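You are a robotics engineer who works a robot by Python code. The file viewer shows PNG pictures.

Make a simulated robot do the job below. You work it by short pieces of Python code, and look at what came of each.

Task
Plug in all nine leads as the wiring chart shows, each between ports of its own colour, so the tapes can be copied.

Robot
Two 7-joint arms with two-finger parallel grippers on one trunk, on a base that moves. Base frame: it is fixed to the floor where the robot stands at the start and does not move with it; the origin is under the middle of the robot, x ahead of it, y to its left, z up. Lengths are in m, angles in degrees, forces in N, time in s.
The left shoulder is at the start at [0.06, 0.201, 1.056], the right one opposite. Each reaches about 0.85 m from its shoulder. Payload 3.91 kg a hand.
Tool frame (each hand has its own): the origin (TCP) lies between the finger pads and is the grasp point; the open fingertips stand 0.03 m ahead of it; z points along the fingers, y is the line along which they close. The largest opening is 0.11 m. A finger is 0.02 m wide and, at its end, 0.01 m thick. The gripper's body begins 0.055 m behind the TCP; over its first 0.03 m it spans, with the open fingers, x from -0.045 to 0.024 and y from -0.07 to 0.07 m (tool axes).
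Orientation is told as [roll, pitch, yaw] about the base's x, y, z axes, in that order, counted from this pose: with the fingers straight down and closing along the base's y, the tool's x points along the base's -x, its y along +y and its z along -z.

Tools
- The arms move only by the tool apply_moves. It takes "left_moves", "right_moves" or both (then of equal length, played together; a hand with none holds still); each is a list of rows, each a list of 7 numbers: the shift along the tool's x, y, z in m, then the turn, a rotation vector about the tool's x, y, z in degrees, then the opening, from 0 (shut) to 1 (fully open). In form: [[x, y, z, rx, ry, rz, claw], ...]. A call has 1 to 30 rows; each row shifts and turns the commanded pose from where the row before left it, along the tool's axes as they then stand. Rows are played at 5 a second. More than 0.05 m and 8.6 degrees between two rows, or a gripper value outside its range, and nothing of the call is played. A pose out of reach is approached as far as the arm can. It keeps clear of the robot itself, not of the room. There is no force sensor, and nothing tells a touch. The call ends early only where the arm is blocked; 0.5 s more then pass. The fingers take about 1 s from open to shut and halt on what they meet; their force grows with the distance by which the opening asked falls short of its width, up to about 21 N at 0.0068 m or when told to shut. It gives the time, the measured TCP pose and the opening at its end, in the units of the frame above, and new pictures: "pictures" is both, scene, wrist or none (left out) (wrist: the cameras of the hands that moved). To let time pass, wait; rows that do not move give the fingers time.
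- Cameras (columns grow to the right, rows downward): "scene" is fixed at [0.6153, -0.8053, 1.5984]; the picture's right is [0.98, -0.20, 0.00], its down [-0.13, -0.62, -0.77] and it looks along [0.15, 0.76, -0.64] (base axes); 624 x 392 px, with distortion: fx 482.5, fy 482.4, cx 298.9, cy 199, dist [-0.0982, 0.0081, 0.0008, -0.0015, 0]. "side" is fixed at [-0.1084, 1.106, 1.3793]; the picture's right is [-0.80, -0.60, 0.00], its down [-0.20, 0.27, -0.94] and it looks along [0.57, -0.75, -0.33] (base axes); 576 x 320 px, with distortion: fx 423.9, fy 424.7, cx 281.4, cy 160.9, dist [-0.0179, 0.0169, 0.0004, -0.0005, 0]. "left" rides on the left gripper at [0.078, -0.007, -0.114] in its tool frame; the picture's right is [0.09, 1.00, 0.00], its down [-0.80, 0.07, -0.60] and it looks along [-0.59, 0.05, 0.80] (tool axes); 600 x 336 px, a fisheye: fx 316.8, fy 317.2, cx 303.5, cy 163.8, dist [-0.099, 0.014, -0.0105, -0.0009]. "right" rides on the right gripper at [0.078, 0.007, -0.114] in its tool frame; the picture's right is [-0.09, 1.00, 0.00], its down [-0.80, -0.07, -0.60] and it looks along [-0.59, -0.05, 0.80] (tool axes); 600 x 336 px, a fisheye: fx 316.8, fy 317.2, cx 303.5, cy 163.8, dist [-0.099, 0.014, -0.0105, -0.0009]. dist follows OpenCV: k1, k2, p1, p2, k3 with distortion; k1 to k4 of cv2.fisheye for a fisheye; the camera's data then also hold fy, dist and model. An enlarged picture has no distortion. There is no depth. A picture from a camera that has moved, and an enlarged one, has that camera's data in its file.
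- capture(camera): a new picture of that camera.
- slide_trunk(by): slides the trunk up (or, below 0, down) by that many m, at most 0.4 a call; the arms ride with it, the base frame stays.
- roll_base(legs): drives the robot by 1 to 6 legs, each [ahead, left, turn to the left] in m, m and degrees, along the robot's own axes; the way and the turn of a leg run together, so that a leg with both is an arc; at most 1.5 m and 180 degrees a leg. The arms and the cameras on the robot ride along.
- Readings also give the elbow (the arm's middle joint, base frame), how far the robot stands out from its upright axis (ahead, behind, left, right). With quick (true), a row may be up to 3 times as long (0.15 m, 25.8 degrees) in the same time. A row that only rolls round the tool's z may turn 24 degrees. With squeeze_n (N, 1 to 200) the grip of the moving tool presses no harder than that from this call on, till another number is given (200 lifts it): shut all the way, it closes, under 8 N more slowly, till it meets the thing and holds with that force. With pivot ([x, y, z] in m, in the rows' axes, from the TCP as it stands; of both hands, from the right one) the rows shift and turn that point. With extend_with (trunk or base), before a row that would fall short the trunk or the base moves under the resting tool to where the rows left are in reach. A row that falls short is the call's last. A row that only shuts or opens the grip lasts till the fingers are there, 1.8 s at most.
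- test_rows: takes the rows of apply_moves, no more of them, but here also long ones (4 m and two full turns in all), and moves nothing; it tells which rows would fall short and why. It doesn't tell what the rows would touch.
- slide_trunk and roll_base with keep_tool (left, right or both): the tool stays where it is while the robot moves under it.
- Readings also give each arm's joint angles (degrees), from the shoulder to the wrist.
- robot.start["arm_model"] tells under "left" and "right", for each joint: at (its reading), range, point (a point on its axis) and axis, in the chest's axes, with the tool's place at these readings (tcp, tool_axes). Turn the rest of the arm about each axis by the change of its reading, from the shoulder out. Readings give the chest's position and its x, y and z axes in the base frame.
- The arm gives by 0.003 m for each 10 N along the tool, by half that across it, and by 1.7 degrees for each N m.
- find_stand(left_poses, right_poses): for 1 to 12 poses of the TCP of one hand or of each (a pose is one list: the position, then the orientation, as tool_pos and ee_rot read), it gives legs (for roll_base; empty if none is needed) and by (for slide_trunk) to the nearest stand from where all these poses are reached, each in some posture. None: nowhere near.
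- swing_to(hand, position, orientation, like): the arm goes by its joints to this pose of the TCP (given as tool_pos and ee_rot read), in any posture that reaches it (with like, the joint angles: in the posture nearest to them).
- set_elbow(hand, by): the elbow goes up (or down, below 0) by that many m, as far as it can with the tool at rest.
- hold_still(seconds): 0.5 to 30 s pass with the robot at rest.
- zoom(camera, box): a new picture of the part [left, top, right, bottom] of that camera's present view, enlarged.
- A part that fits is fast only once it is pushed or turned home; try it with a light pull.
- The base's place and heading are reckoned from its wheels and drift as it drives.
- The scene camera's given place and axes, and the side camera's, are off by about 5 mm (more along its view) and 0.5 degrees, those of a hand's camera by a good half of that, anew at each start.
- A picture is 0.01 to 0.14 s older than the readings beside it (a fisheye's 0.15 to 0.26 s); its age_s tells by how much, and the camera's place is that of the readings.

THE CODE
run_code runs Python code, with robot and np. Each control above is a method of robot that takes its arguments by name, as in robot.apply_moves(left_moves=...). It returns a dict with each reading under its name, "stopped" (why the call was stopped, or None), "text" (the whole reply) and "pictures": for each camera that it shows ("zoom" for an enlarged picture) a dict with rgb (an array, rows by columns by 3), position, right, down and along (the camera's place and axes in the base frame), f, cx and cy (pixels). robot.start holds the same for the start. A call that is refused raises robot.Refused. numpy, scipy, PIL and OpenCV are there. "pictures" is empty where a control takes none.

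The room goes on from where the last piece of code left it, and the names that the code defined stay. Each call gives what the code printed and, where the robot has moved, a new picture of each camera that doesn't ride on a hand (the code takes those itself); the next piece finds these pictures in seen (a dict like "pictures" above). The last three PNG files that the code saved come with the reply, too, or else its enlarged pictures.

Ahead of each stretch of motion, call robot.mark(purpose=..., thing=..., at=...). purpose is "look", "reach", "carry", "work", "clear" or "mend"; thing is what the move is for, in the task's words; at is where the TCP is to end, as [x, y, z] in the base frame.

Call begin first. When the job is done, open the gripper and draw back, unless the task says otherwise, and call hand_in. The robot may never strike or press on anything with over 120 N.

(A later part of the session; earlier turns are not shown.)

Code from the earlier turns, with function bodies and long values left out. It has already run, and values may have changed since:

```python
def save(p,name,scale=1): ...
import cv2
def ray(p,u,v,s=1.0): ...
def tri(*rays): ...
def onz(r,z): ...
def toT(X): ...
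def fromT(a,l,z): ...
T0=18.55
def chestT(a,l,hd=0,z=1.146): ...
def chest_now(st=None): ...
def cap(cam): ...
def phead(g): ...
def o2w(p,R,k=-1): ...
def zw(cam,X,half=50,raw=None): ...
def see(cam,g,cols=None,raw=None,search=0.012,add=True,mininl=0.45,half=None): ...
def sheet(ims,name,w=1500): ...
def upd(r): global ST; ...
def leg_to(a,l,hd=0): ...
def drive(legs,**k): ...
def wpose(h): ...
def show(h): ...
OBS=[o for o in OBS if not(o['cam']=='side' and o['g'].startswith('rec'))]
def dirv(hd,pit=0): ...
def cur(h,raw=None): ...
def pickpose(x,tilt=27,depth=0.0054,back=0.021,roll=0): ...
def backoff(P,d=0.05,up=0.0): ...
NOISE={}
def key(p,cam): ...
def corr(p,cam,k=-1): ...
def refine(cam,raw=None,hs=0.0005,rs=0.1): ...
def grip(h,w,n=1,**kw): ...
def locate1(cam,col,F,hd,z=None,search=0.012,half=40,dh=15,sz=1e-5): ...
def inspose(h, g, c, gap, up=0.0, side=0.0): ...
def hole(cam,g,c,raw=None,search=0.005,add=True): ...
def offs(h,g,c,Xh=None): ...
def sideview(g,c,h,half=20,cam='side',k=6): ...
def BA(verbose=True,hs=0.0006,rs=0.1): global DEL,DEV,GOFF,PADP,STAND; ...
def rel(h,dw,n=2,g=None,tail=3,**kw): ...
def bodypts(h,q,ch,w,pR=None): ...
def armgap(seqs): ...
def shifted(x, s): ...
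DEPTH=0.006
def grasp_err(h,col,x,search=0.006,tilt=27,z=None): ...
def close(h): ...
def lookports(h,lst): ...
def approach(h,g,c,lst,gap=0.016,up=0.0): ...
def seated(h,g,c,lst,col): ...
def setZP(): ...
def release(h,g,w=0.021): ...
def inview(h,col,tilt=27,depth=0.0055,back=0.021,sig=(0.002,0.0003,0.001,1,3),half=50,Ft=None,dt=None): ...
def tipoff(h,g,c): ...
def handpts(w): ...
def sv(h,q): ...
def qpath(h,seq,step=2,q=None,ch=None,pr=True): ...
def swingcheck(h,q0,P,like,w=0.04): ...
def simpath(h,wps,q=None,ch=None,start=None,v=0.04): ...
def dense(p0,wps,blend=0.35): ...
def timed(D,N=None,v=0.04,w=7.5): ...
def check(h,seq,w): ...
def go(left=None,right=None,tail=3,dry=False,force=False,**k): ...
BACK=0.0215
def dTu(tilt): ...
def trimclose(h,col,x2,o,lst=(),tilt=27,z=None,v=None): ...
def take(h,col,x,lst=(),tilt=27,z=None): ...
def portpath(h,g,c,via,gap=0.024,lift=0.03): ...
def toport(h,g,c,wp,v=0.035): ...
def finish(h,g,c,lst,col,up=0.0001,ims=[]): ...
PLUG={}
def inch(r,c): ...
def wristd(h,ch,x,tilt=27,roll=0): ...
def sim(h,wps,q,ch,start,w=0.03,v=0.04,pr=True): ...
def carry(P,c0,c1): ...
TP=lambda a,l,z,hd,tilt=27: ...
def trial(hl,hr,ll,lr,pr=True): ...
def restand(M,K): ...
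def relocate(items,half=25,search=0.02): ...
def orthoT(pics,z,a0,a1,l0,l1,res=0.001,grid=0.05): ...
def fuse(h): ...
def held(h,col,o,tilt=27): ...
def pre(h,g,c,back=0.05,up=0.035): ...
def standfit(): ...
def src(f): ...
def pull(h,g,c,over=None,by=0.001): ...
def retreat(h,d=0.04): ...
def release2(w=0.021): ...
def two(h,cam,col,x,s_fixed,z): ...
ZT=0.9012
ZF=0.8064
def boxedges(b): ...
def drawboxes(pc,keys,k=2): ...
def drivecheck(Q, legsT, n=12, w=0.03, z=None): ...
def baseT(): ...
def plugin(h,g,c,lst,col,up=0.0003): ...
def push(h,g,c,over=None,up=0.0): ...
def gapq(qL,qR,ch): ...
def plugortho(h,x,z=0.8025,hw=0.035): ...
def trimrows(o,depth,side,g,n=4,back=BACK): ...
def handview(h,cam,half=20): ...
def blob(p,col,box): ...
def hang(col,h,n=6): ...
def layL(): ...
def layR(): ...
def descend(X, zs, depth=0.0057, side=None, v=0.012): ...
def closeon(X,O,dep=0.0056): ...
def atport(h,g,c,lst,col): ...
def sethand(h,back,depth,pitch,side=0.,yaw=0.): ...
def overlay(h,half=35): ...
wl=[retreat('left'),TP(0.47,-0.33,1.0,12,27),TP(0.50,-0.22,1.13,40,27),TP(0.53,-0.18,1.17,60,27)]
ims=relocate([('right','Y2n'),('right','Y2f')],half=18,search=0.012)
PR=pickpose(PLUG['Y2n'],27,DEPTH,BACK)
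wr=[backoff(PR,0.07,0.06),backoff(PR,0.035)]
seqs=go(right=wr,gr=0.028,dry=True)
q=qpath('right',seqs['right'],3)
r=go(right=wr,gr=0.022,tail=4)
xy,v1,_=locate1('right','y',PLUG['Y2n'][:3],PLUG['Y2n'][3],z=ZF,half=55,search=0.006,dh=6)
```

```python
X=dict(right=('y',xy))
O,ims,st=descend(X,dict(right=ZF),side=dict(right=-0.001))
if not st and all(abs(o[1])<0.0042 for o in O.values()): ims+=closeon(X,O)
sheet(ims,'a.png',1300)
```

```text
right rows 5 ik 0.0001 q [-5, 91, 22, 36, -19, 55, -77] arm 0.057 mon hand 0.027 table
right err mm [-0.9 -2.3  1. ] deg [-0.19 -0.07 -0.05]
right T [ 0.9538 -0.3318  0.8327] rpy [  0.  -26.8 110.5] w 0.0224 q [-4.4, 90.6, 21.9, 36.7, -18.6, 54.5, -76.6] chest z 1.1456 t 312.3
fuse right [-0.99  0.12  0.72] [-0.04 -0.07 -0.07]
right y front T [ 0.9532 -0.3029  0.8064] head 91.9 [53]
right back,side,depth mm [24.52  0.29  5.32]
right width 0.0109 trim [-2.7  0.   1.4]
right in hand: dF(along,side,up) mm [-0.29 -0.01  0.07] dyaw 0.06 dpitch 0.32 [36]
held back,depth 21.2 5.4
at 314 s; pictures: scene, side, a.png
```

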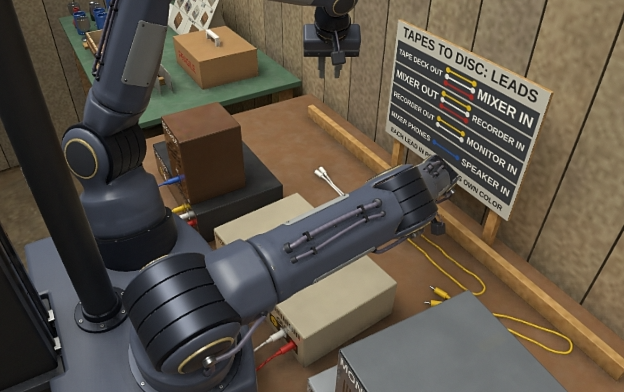

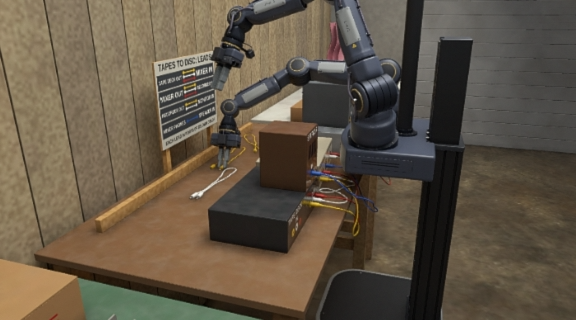

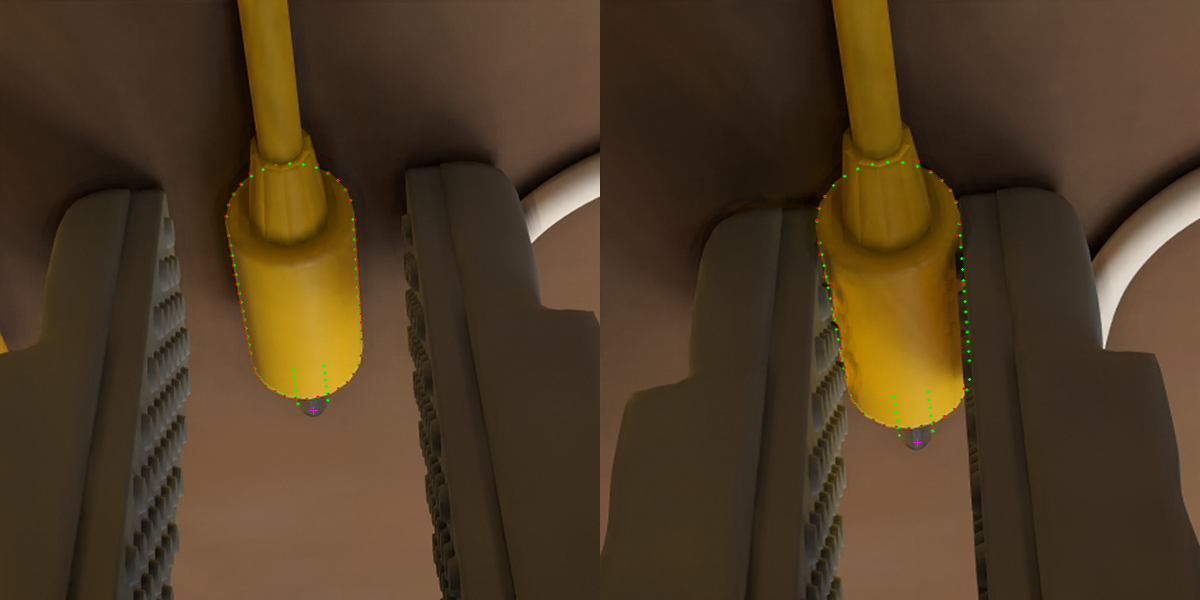

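```python
b0=baseT(); NEAR=(-0.005,-0.39,0); c0=chestT(*b0,1.1456); c1=chestT(*NEAR,1.1456)
PR=cur('right'); H=carry(TP(0.68,-0.46,1.56,0,88),c1,c0); print(toT(H[0]))
liftR=[(PR[0]+[0,0,0.04],PR[1]),TP(0.96,-0.42,1.03,70,32),TP(0.975,-0.46,1.27,30,52),H]
seqs=go(right=liftR,dry=True); g_=armgap(seqs); qpath('right',seqs['right'],3); assert g_>0.05
robot.mark(purpose='carry',thing='yellow lead over the mixer',at=fromT(0.68,-0.46,1.56).round(3).tolist())
r=go(right=liftR,v=0.04,tail=0); print(r['stopped'])
z2=robot.zoom(camera='side',box=[150,40,330,200])['pictures']['zoom']; save(z2['rgb'],'a.png')
```

```text
[ 0.9981 -0.4619  1.56  ]
right rows 21 ik 0.0001 q [-45, 36, -31, 42, -41, 30, 36] arm 0.06 mon hand 0.041 table
every row is in reach
arm gap 0.157
0 [-5, 89, 22, 38, -18, 55, -76] 0.0 sv 0.055
3 [-1, 72, 22, 55, -16, 50, -65] 0.0 sv 0.072
6 [1, 56, 21, 65, -12, 47, -54] 0.0 sv 0.081
9 [-1, 41, 18, 73, -9, 37, -36] 0.0 sv 0.086
12 [-13, 31, 7, 72, -12, 33, -13] 0.0 sv 0.07
15 [-30, 27, -9, 67, -26, 26, 9] 0.0 sv 0.053
18 [-44, 32, -26, 52, -39, 27, 31] 0.0001 sv 0.048
20 [-45, 36, -31, 42, -41, 30, 36] 0.0 sv 0.047
right rows 21 ik 0.0001 q [-45, 36, -31, 42, -41, 30, 36] arm 0.06 mon hand 0.041 table
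right err mm [ 2.8 -0.9 -0.4] deg [ 0.28 -0.03  0.3 ]
right T [ 1.0005 -0.4637  1.5596] rpy [  7.6 -88.1  11.1] w 0.0109 q [-44.9, 36.5, -30.8, 41.5, -38.9, 29.9, 34.4] chest z 1.1456 t 318.4
None
at 319 s; pictures: scene, side, a.png
```

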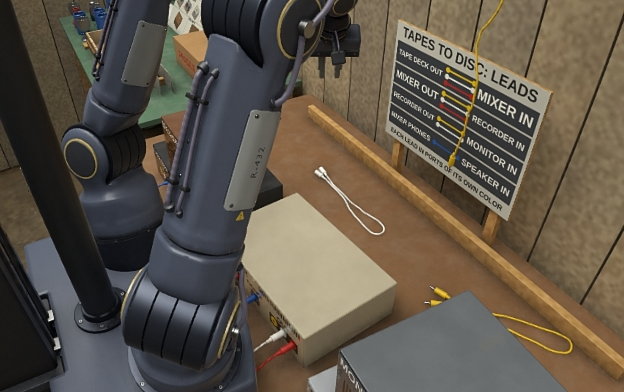

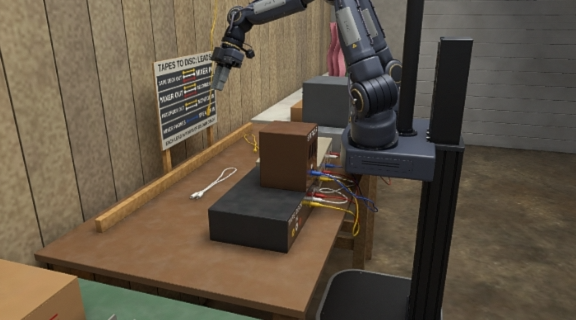

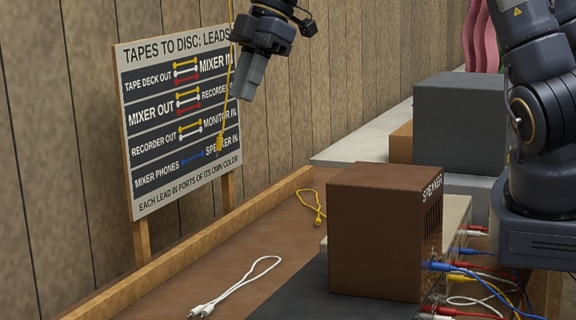

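```python
r=drive([leg_to(*NEAR)]); print(r['stopped']); upd(robot.hold_still(seconds=14)); show('right')
z=zw('scene',np.r_[cur('right')[0][:2],0.98],70); save(z['rgb'],'a.png')
```

```text
base [ 0.0022 -0.3933  0.    ] 0.33 t 323.8
None
right T [ 0.6855 -0.461   1.5612] rpy [  6.5 -88.   12.9] w 0.0109 q [-44.8, 36.5, -30.7, 41.4, -38.8, 29.9, 34.3] chest z 1.1443 t 338.1
at 338 s; pictures: scene, side, a.png
```

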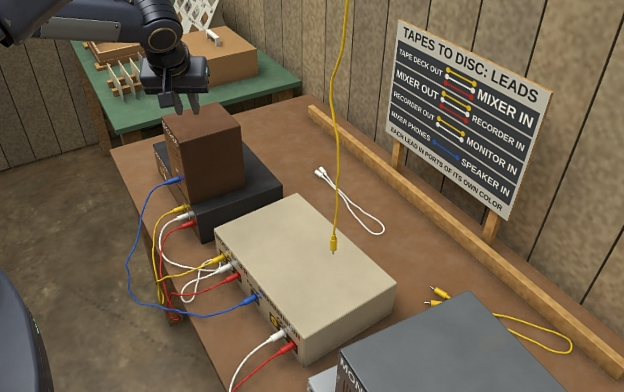

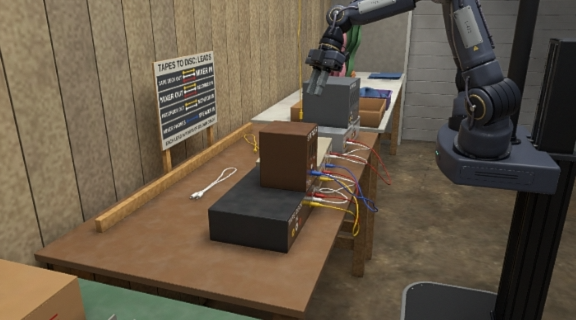

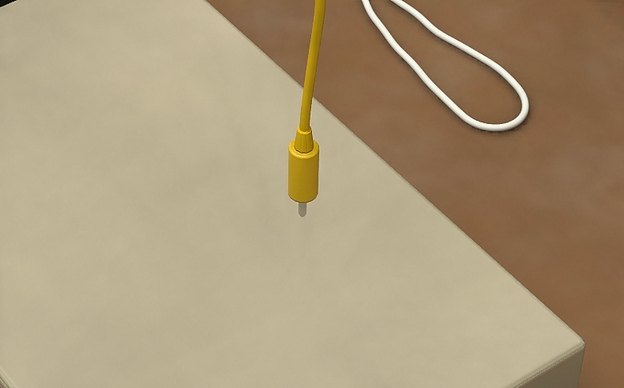

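```python
cs=corr(cap('scene'),'scene'); p=cur('right')[0]; X,e=tri(ray(cs,333,255),(p,np.array([0,0,1.]))); print(toT(X),e)
zt=p[2]-(X[2]-0.896); print('touch at',zt)
lay=[TP(0.683,-0.461,zt-0.01,0,78)+(0.7,),TP(0.595,-0.465,zt-0.165,0,50),TP(0.485,-0.50,1.11,0,30),TP(0.425,-0.60,0.98,-2,27),pre('right','rec_in','y')]
seqs=go(right=lay,dry=True); g_=armgap(seqs); qpath('right',seqs['right'],3); assert g_>0.05 and 1.42<zt<1.54
robot.mark(purpose='carry',thing='yellow lead to the recorder IN',at=lay[-1][0].round(3).tolist())
r=go(right=lay,v=0.04,tail=4); print(r['stopped'])
raw=cap('right'); ims=[see('right',g,c,raw=raw,search=0.014) for g,c in[('rec_out',None),('mix_out','y')]]; standfit()
sheet([cv2.resize(raw['rgb'],None,fx=1.5,fy=1.5)]+ims,'a.png',1300)
```

```text
[ 0.6835 -0.4605  0.9647] [0.0013, 0.0013]
touch at 1.490871969855022
right rows 23 ik 0.0 q [-28, 54, -49, 127, -40, -25, 45] arm 0.112 mon hand 0.087 mon
every row is in reach
arm gap 0.121
0 [-45, 36, -31, 43, -39, 30, 35] 0.0 sv 0.048
3 [-49, 33, -34, 57, -41, 30, 40] 0.0 sv 0.051
6 [-51, 27, -31, 71, -36, 40, 37] 0.0 sv 0.063
9 [-52, 23, -30, 87, -34, 41, 39] 0.0 sv 0.067
12 [-51, 22, -32, 103, -35, 35, 43] 0.0 sv 0.062
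15 [-48, 24, -34, 117, -36, 23, 45] 0.0 sv 0.051
18 [-42, 31, -44, 129, -43, 1, 47] 0.0 sv 0.039
21 [-30, 52, -49, 128, -41, -23, 45] 0.0 sv 0.054
22 [-28, 54, -49, 127, -40, -25, 45] 0.0 sv 0.056
right rows 23 ik 0.0 q [-28, 54, -49, 127, -40, -25, 45] arm 0.112 mon hand 0.087 mon
right err mm [-1.2  0.4 -1.1] deg [0.24 0.15 0.19]
right T [ 0.4328 -0.6398  0.8959] rpy [  0.3 -26.6  15. ] w 0.0109 q [-27.5, 53.4, -47.7, 127.5, -39.6, -24.5, 44.0] chest z 1.1443 t 343.5
None
right rec_out [('y', -0.01, 0.33, 10.98, 1.0), ('w', -0.37, 0.23, 10.99, 1.0), ('r', -0.7, 0.14, 10.97, 1.0)]
right mix_out [('y', 2.7, 1.07, 10.95, 0.84)]
stand [-0.0034 -0.0018 -0.0048] cost 1.6 n 4 base [ 0.0001 -0.3922  0.    ] 0.37
at 344 s; pictures: scene, side, a.png
```

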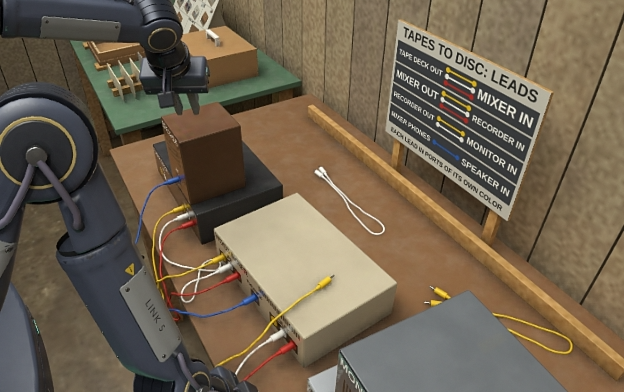

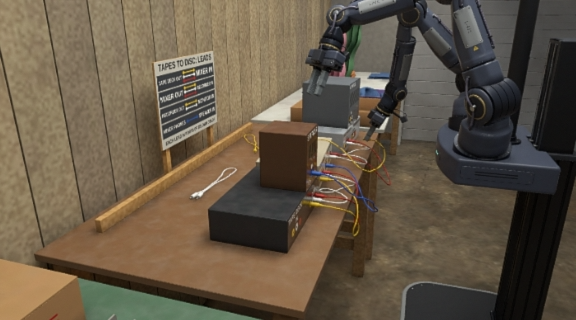

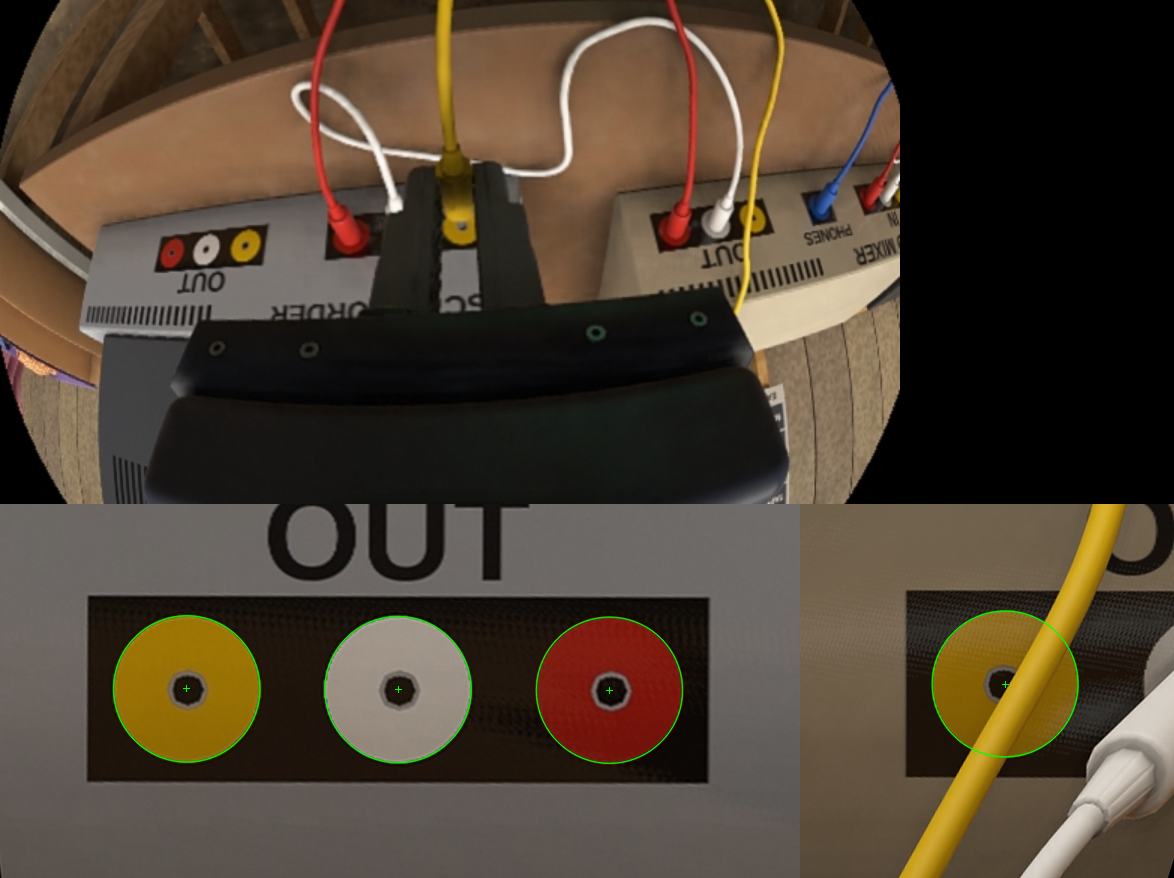

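```python
wr=portpath('right','rec_in','y',[],lift=0)
r=go(right=wr,v=0.025,tail=4); print(r['stopped'])
LY=[('rec_out',None),('mix_out','y')]
ims=atport('right','rec_in','y',LY,'y'); sheet(ims+[overlay('right')],'a.png',1950)
```

```text
right rows 5 ik 0.0001 q [-21, 60, -42, 115, -41, -21, 47] arm 0.064 mon hand 0.039 mon
right err mm [-1.5  0.5  0.3] deg [-0.25 -0.09 -0.04]
right T [ 0.4825 -0.6427  0.8623] rpy [ -0.3 -26.7  15. ] w 0.0109 q [-21.3, 59.9, -42.5, 115.8, -39.8, -20.9, 46.0] chest z 1.1447 t 345.4
None
right rec_in y hole off right,up mm -0.24 -0.87 r 2.26 q 1.0
right rec_out [('y', -0.33, -0.99, 11.11, 1.0), ('w', -0.39, -1.01, 11.09, 1.0), ('r', -0.42, -1.03, 11.11, 1.0)]
right mix_out [('y', -0.51, -0.76, 11.04, 0.76)]
refine right [0.   0.02 0.74] [-0.06 -0.05 -0.06] res 0.03
right in hand: dF(along,side,up) mm [-0.39 -0.04  0.02] dyaw -0.14 dpitch 0.25 [30]
held back,depth,pitch 20.8 5.4 0.6
right tip to port: along -11.9 left 0.65 up 0.33 | yaw -0.11 pitch 0.32
at 345 s; pictures: scene, side, a.png
```

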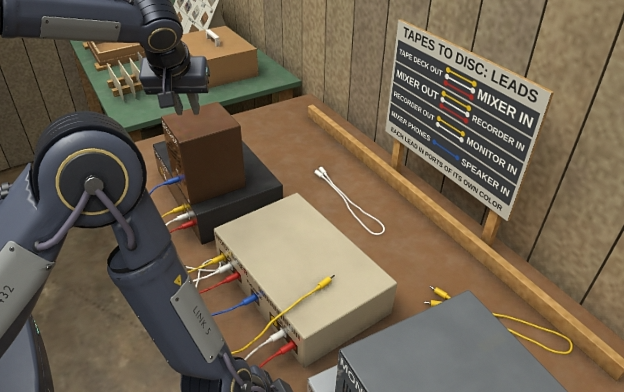

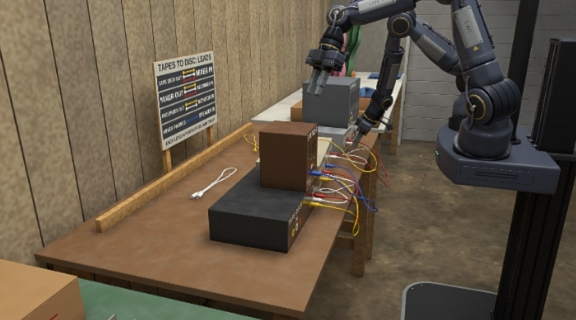

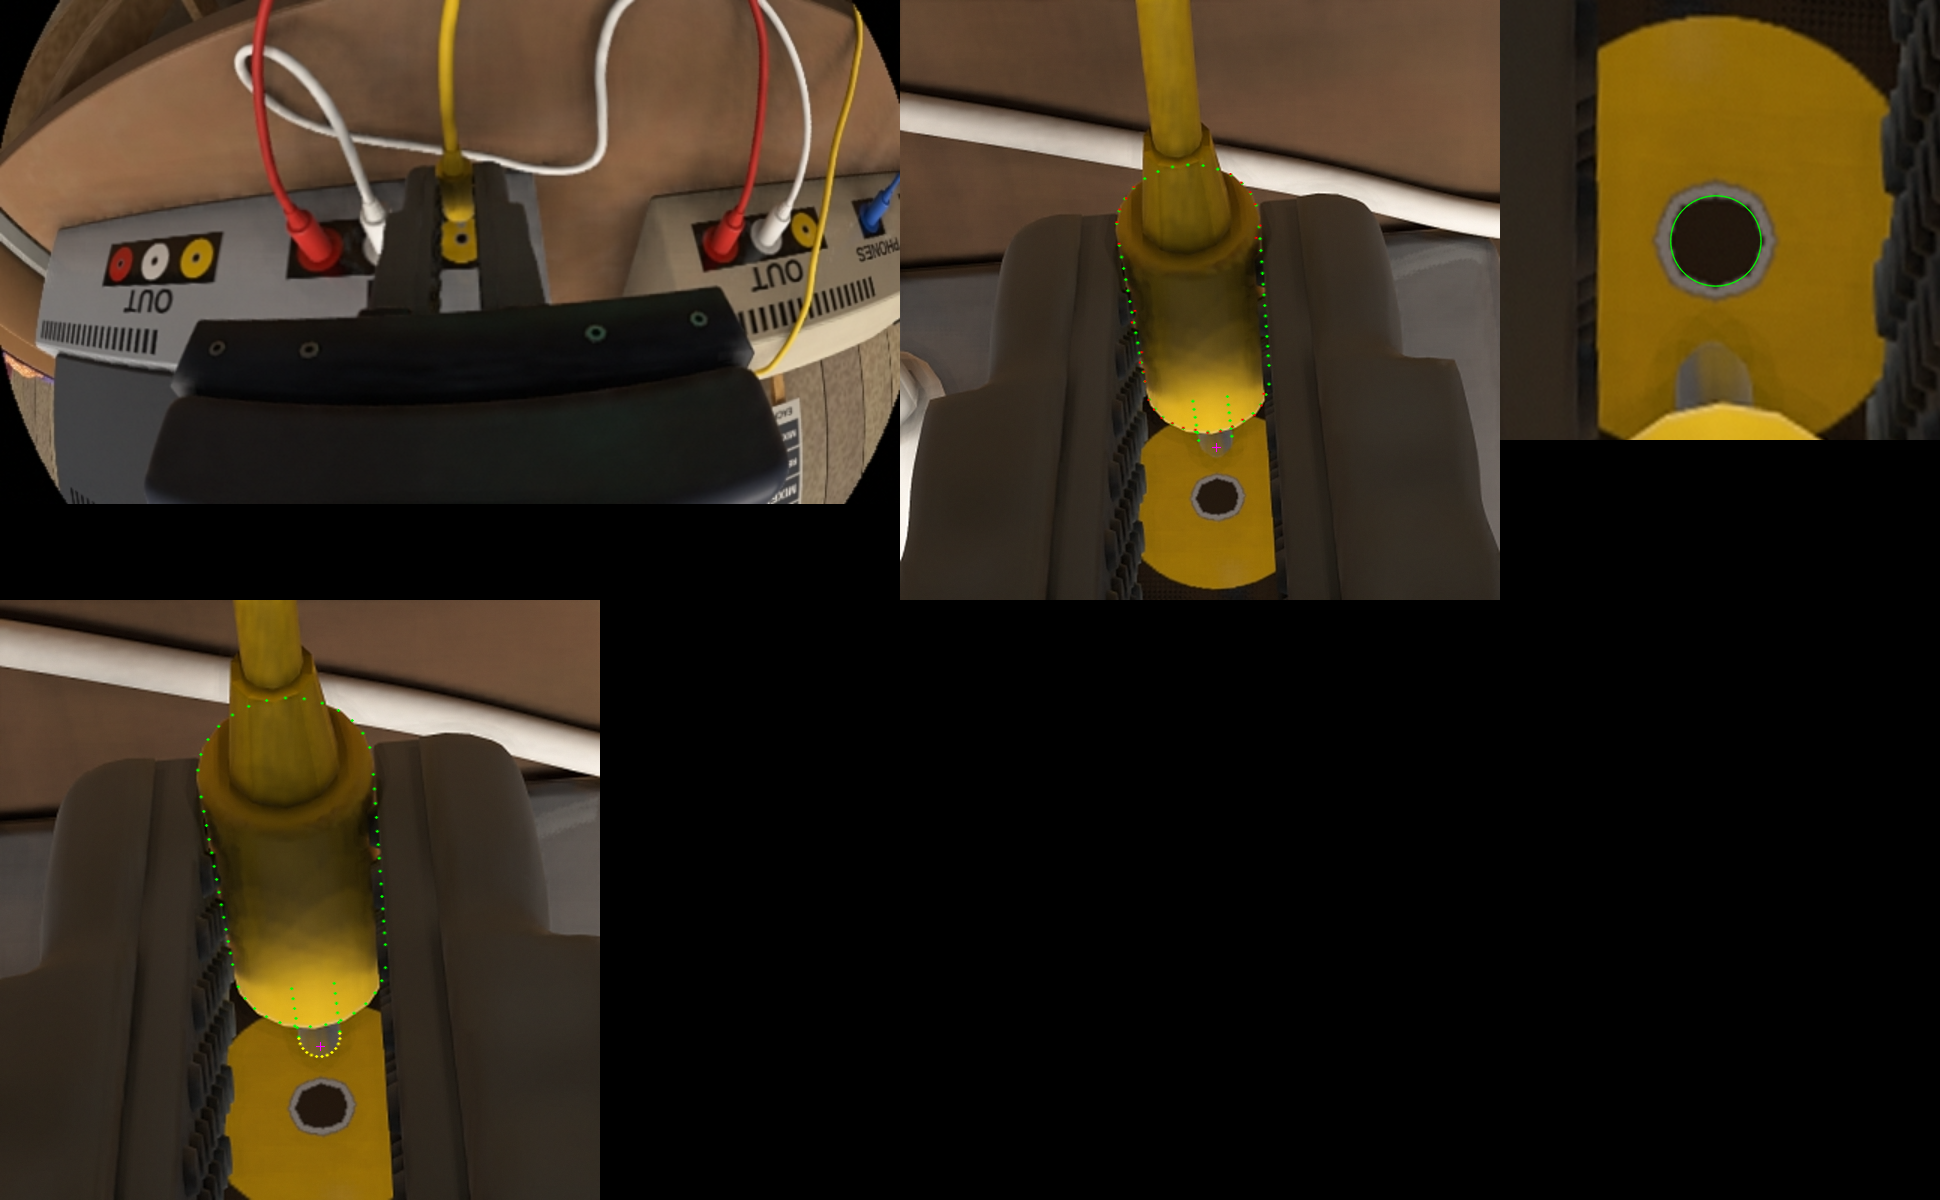

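```python
ok,ims=plugin('right','rec_in','y',LY,'y',up=0.0003); print(ok)
sheet(ims,'a.png',1700)
```

```text
right rows 2 ik 0.0 q [-20, 59, -41, 114, -41, -19, 47] arm 0.058 mon hand 0.033 mon
right err mm [0.4 2.  1.8] deg [ 0.06  0.07 -0.07]
right T [ 0.4923 -0.6422  0.864 ] rpy [ -0.3 -26.7  15. ] w 0.0109 q [-20.0, 59.0, -41.0, 113.8, -41.3, -18.6, 46.6] chest z 1.1447 t 346.5
right rec_in y hole off right,up mm -4.18 -0.86 r 2.15 q 0.64
right rec_out [('y', 1.83, -0.88, 11.18, 1.0), ('w', 1.98, -0.82, 11.16, 1.0), ('r', 2.13, -0.73, 11.18, 1.0)]
right mix_out [('y', -0.93, -1.28, 11.12, 0.83)]
refine right [ 2.07 -2.05  0.01] [0.3  0.02 0.38] res 3.23
right tip to port: along -0.87 left -1.57 up 2.17 | yaw 0.37 pitch 0.5
NOT CENTRED
False
at 347 s; pictures: scene, side, a.png
```

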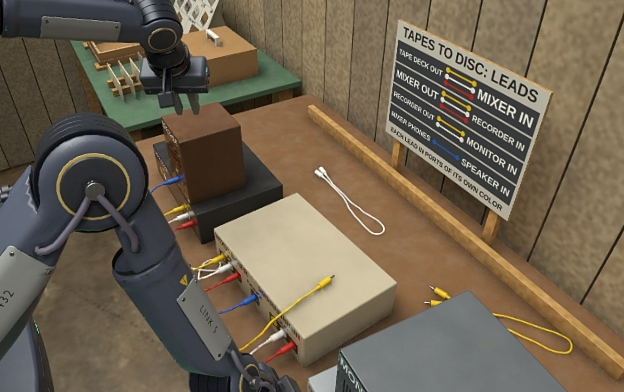

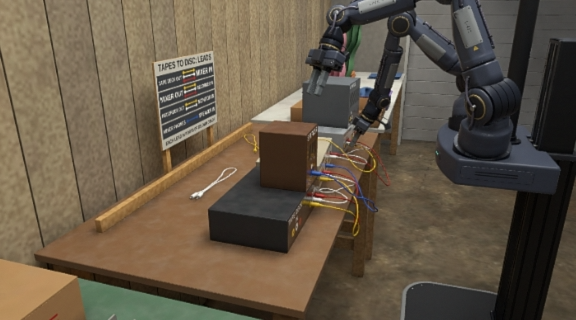

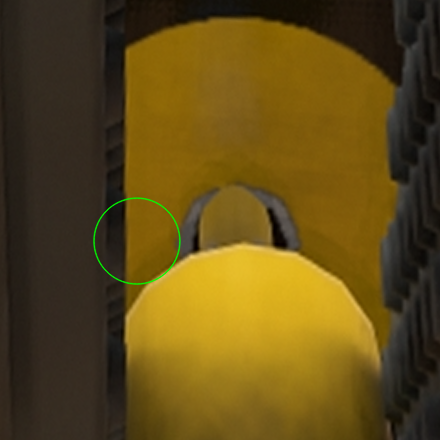

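```python
k=key(cap('right'),'right'); n0=len(OBS); OBS[:]=[o for o in OBS if not(o['pic']==k and o['g']=='rec_in')]; print(n0-len(OBS))
NOISE.pop(k,None); refine('right',hs=0.0008); offs('right','rec_in','y')
sheet([overlay('right')],'a.png',1300)
```

```text
1
refine right [1.1  1.13 0.17] [ 0.06 -0.02 -0.06] res 0.04
right tip to port: along -1.06 left 0.14 up 2.3 | yaw -0.07 pitch 0.47
at 347 s; pictures: a.png
```

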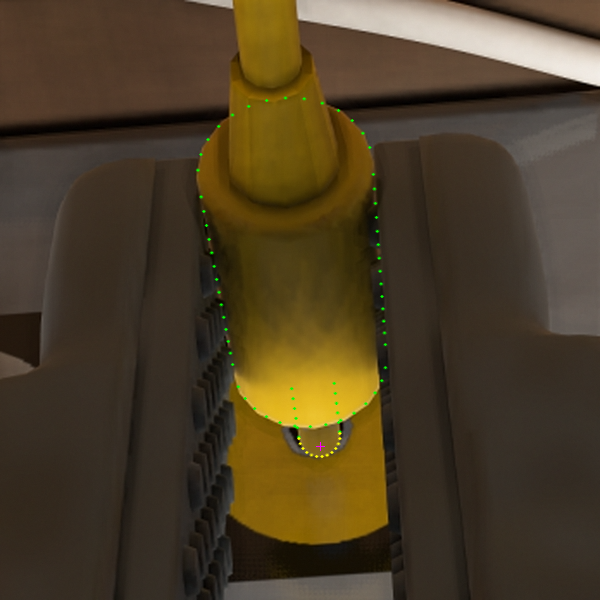

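```python
def recentre(h,g,c,lst,col,up=0.0003,k=0.85):
    e=tipoff(h,g,c); d=dirv(phead(g)); y=np.array([-d[1],d[0],0]); rel(h,k*(-e[1]*y+np.array([0,0,up-e[2]]))+min(0,-0.0012-e[0])*d,1)
    lookports(h,lst); refine(h,hs=0.0008); offs(h,g,c); e=tipoff(h,g,c)
    if np.hypot(e[1],e[2]-up)>0.0009 or e[0]>-0.0002: print('NOT CENTRED'); return False,[overlay(h)]
    return finish(h,g,c,lst,col,up,[overlay(h)])
ok,ims=recentre('right','rec_in','y',LY,'y'); print(ok)
sheet(ims,'a.png',1900)
```

```text
right rec_out [('y', 0.07, -0.16, 11.12, 1.0), ('w', 0.04, -0.15, 11.1, 1.0), ('r', 0.03, -0.16, 11.12, 1.0)]
right mix_out [('y', -0.39, -0.22, 11.03, 0.86)]
refine right [0.18 0.13 0.06] [-0.   -0.01 -0.04] res 0.02
right tip to port: along -1.81 left -0.09 up -1.05 | yaw -0.11 pitch 0.35
NOT CENTRED
False
at 347 s; pictures: scene, side, a.png
```

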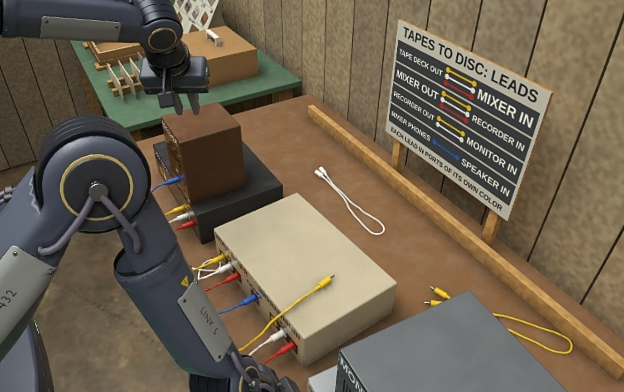

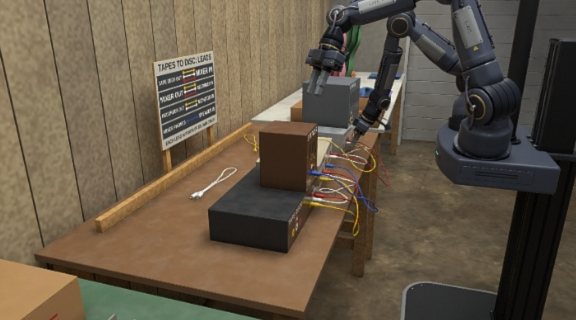

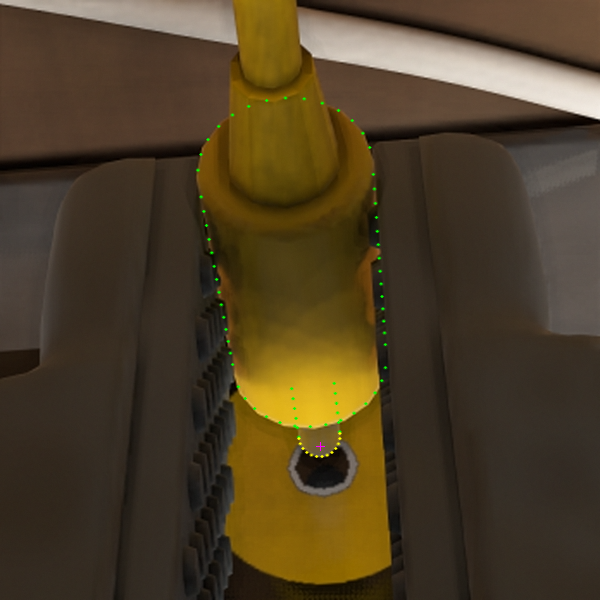

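```python
ok,ims=finish('right','rec_in','y',LY,'y',up=0.0001); print(ok)
sheet(ims,'a.png',1900)
```

```text
right rec_out [('y', 0.68, -0.88, 11.22, 1.0), ('w', 0.93, -0.91, 11.19, 1.0), ('r', 1.23, -0.93, 11.24, 0.98)]
right mix_out [('y', -1.28, -0.31, 11.06, 1.0)]
refine right [ 1.1  -0.12 -0.  ] [-0.04 -0.02  0.03] res 0.02
right in hand: dF(along,side,up) mm [ 0.06  0.   -0.01] dyaw 0.01 dpitch 0.04 [35]
right SEAT 0.55 (home ~ +0.1, short ~ -2) | along 0.85 left -0.0 up -0.19 pitch -0.38
right rec_out [('y', 1.0, -1.04, 11.18, 1.0), ('w', 1.13, -1.07, 11.15, 1.0), ('r', 1.31, -1.09, 11.18, 1.0)]
right mix_out [('y', -0.06, -0.57, 11.05, 1.0)]
refine right [0.4  0.49 0.46] [-0.04 -0.03  0.04] res 0.01
right in hand: dF(along,side,up) mm [ 0.11  0.01 -0.05] dyaw 0.06 dpitch -0.16 [35]
right SEAT 0.6 (home ~ +0.1, short ~ -2) | along 0.92 left -0.04 up -0.2 pitch -0.12
True
at 350 s; pictures: scene, side, a.png
```

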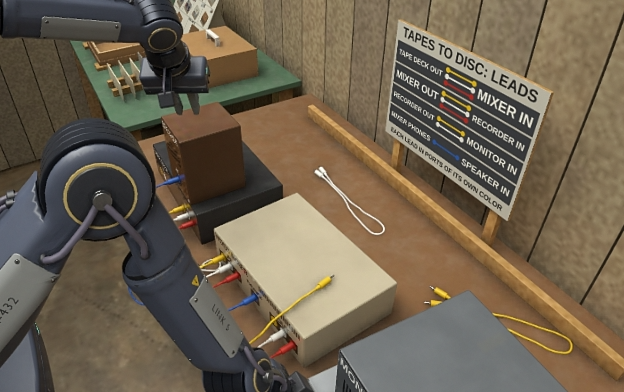

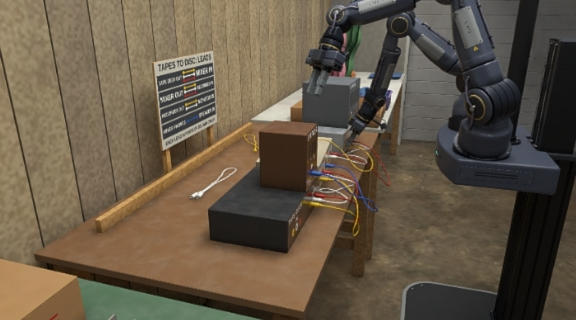

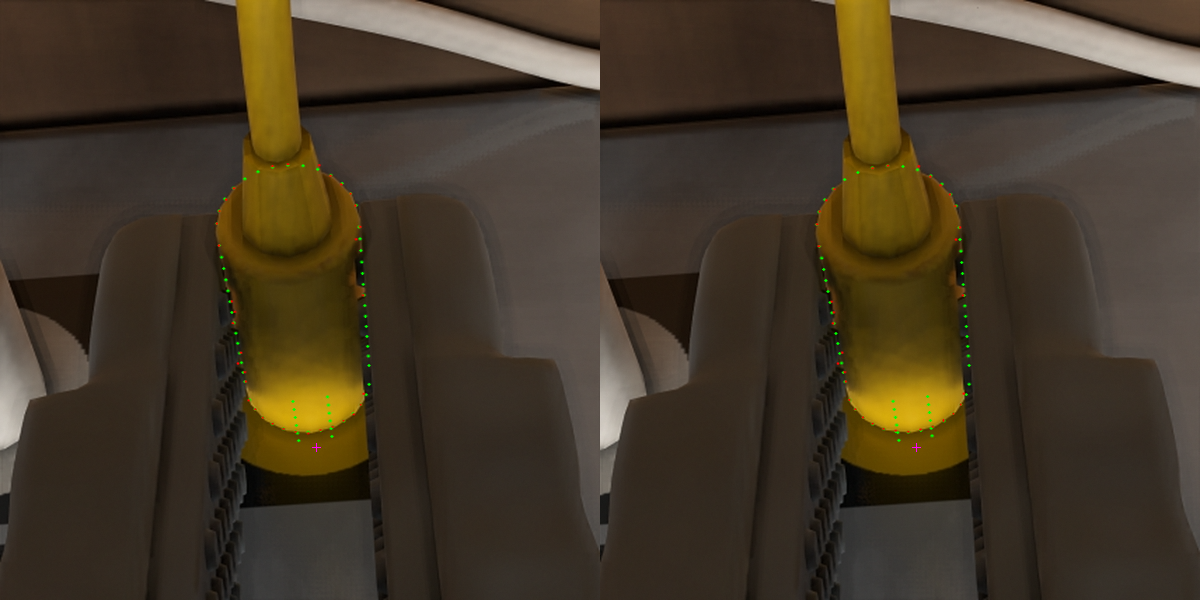

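```python
cs=corr(cap('scene'),'scene')
xy,v1,_=locate1('scene','y',onz(ray(cs,329,280),ZT),T0+15,z=ZT,half=22,search=0.012,dh=24)
PR=pickpose(xy,27,DEPTH,BACK)
wr=[retreat('right'),TP(0.47,-0.61,0.98,0,27),TP(0.55,-0.51,1.01,8,27),backoff(PR,0.035)]
seqs=go(right=wr,gr=0.03,dry=True); g_=armgap(seqs); qpath('right',seqs['right'],3); assert g_>0.05
release('right','rec_in')
robot.mark(purpose='reach',thing='free plug of the yellow lead',at=wr[-1][0].round(3).tolist())
r=go(right=wr,gr=0.03,tail=4); print(r['stopped']); fuse('right')
xy,v2,_=locate1('right','y',xy[:3],xy[3],z=ZT,half=50,search=0.008,dh=6)
sheet([v1,v2],'a.png',1300)
```

```text
scene y front T [ 0.6772 -0.4586  0.9012] head 13.4 [50]
right rows 11 ik 0.0001 q [-10, 56, 1, 80, -44, 25, 30] arm 0.046 mon hand 0.023 mon
every row is in reach
arm gap 0.17
0 [-18, 57, -39, 112, -46, -15, 49] 0.0 sv 0.044
3 [-24, 36, -33, 120, -52, 0, 49] 0.0 sv 0.03
6 [-17, 38, -10, 105, -47, 18, 42] 0.0 sv 0.045
9 [-11, 54, -1, 83, -44, 24, 32] 0.0 sv 0.058
10 [-10, 56, 1, 80, -44, 25, 30] 0.0 sv 0.059
right width 0.0212
right rows 11 ik 0.0001 q [-10, 56, 1, 80, -44, 25, 30] arm 0.047 mon hand 0.023 mon
right err mm [ 0.3 -0.9  0.3] deg [-0.    0.   -0.59]
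right T [ 0.6361 -0.4693  0.9576] rpy [ -0.  -27.   31.3] w 0.0301 q [-11.7, 55.8, -1.3, 80.8, -41.7, 24.7, 29.6] chest z 1.1454 t 354.4
None
fuse right [ 0.01  0.3  -0.09] [-0.03  0.06 -0.04]
right y front T [ 0.6749 -0.4598  0.9012] head 13.3 [51]
at 354 s; pictures: scene, side, a.png
```

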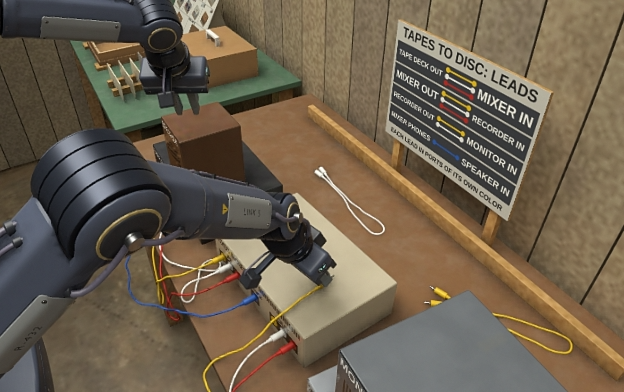

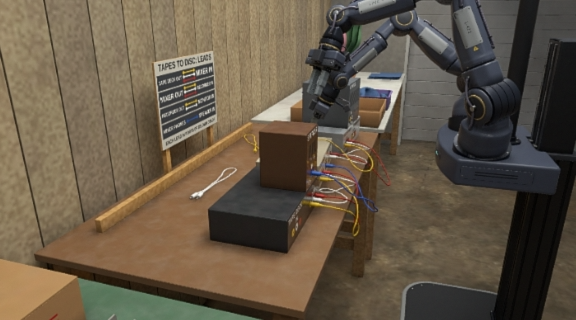

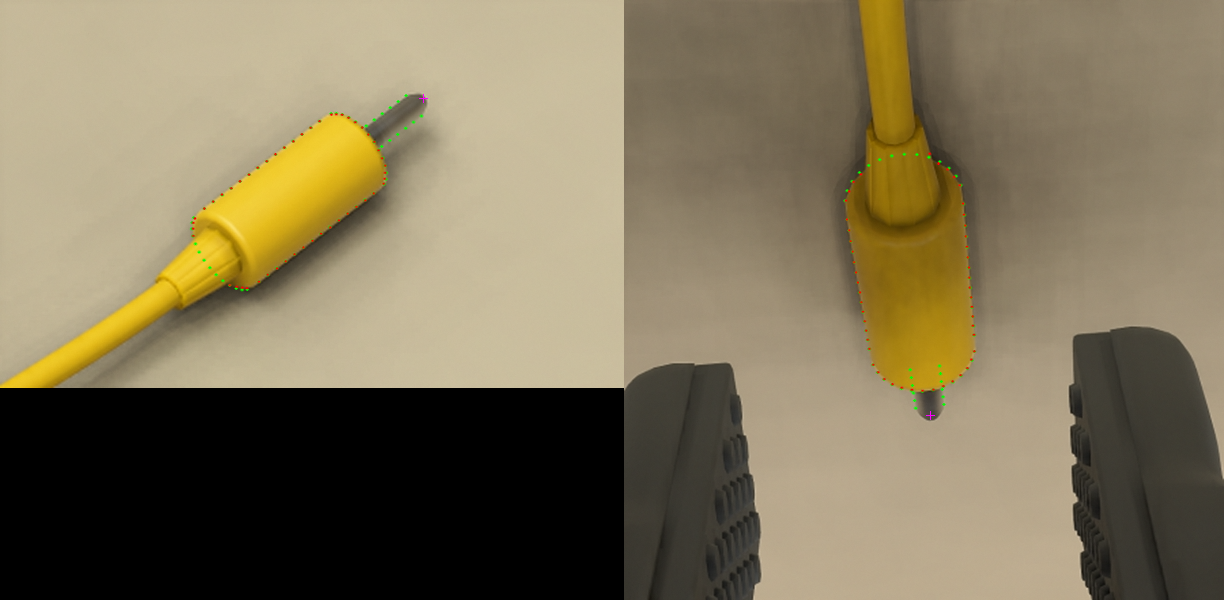

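```python
X=dict(right=('y',xy))
O,ims,st=descend(X,dict(right=ZT))
if not st and all(abs(o[1])<0.0042 for o in O.values()): ims+=closeon(X,O)
sheet(ims+[overlay('right')],'a.png',1900)
wr=portpath('right','mix_out','y',[TP(0.555,-0.46,0.985,8,27),TP(0.455,-0.45,0.96,4,27),pre('right','mix_out','y')],lift=0.035)
seqs=go(right=wr,dry=True,v=0.035); g_=armgap(seqs); qpath('right',seqs['right'],3)
```

```text
right rows 5 ik 0.0001 q [-10, 61, -1, 76, -42, 23, 29] arm 0.087 mix hand 0.022 mix
right err mm [-1.2 -0.5  0.2] deg [-0.    0.    0.44]
right T [ 0.648  -0.466   0.9267] rpy [  0.  -27.   32.3] w 0.0298 q [-10.4, 60.8, -1.4, 77.2, -42.0, 22.9, 28.3] chest z 1.1454 t 356.1
fuse right [-0.08  0.37  0.81] [-0.04  0.02 -0.03]
right y front T [ 0.676  -0.4588  0.9012] head 13.4 [52]
right back,side,depth mm [24.07  0.51  6.16]
right width 0.0111 trim [-2.3  0.   1.2]
right in hand: dF(along,side,up) mm [ 0.4  -0.15 -0.11] dyaw -0.45 dpitch 0.18 [44]
held back,depth 22.2 5.9
right rows 12 ik 0.0001 q [-43, 70, -37, 105, -46, -9, 71] arm 0.079 mix hand 0.033 mix
every row is in reach
arm gap 0.063
0 [-10, 60, 0, 76, -42, 25, 27] 0.0 sv 0.06
3 [-22, 49, -10, 95, -44, 20, 42] 0.0 sv 0.053
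6 [-45, 48, -31, 115, -48, 6, 65] 0.0 sv 0.042
9 [-49, 68, -41, 113, -44, -12, 71] 0.0 sv 0.049
11 [-43, 70, -37, 105, -46, -9, 71] 0.0 sv 0.045
at 357 s; pictures: scene, side, a.png
```

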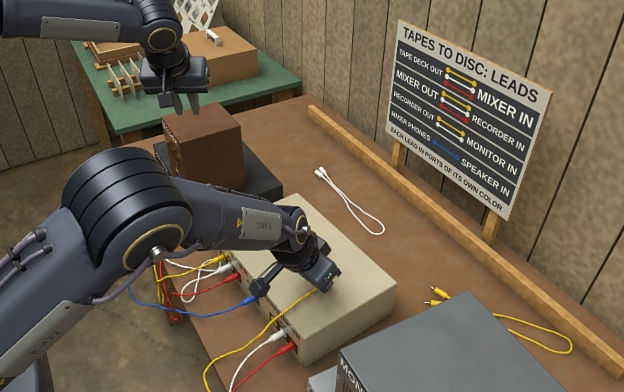

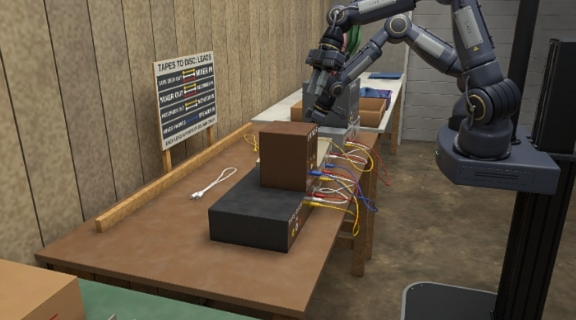

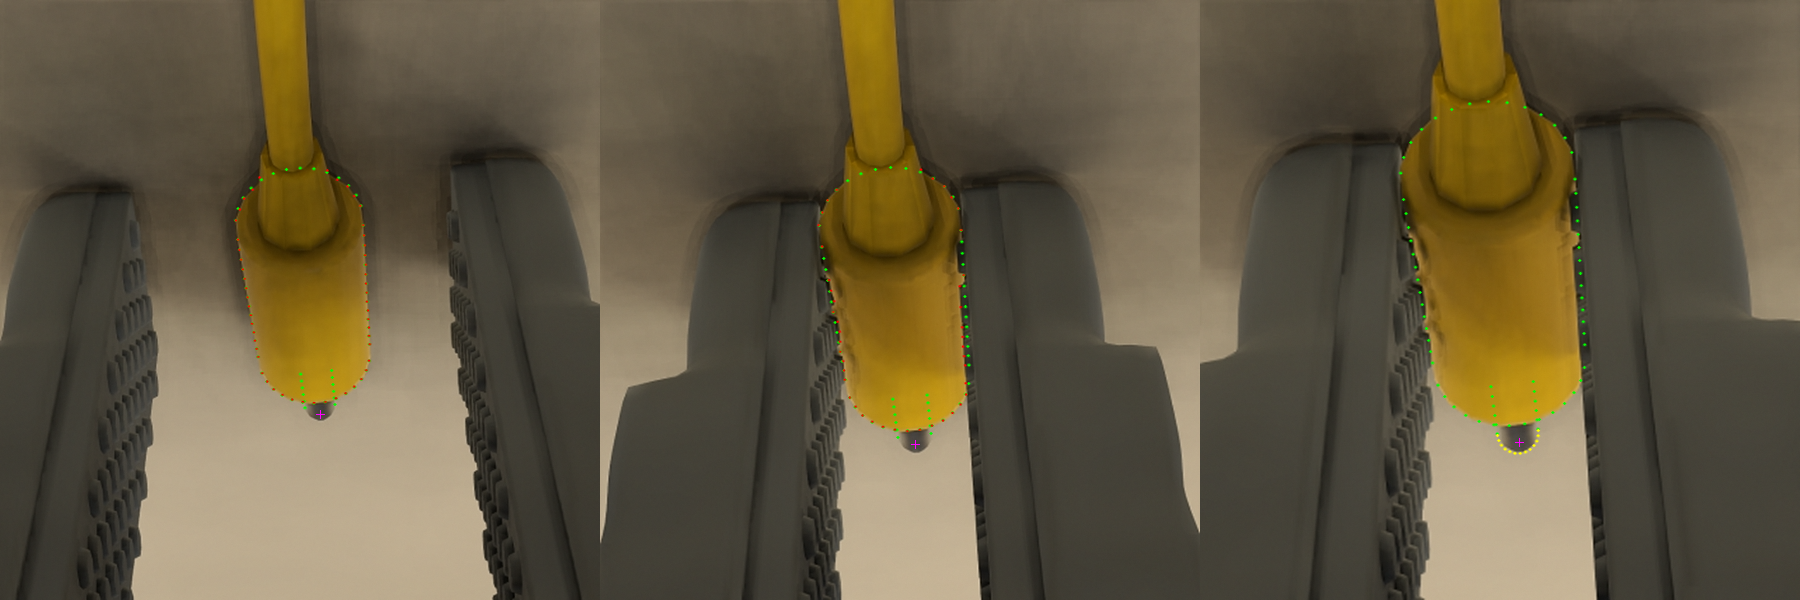

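```python
r=toport('right','mix_out','y',wr); print(r['stopped'])
LY=[('rec_out',None)]
ims=atport('right','mix_out','y',LY,'y'); sheet(ims+[overlay('right')],'a.png',1950)
```

```text
right rows 12 ik 0.0001 q [-43, 70, -37, 105, -46, -9, 71] arm 0.079 mix hand 0.033 mix
right err mm [2.1 2.5 0.1] deg [-0.26 -0.31 -0.37]
right T [ 0.5135 -0.4501  0.8617] rpy [ -0.4 -27.   23.3] w 0.0111 q [-43.1, 69.6, -36.6, 104.8, -43.7, -7.6, 68.3] chest z 1.1448 t 360.5
None
right mix_out y hole off right,up mm -0.2 -0.43 r 2.33 q 0.92
right rec_out []
refine right [ 0.2  -0.1   0.28] [ 0.   -0.02 -0.01] res 0.0
right in hand: dF(along,side,up) mm [-0.24  0.02 -0.02] dyaw 0.01 dpitch -0.22 [33]
held back,depth,pitch 21.9 5.9 -0.0
right tip to port: along -7.18 left 0.56 up 2.54 | yaw -0.29 pitch -0.03
at 361 s; pictures: scene, side, a.png
```

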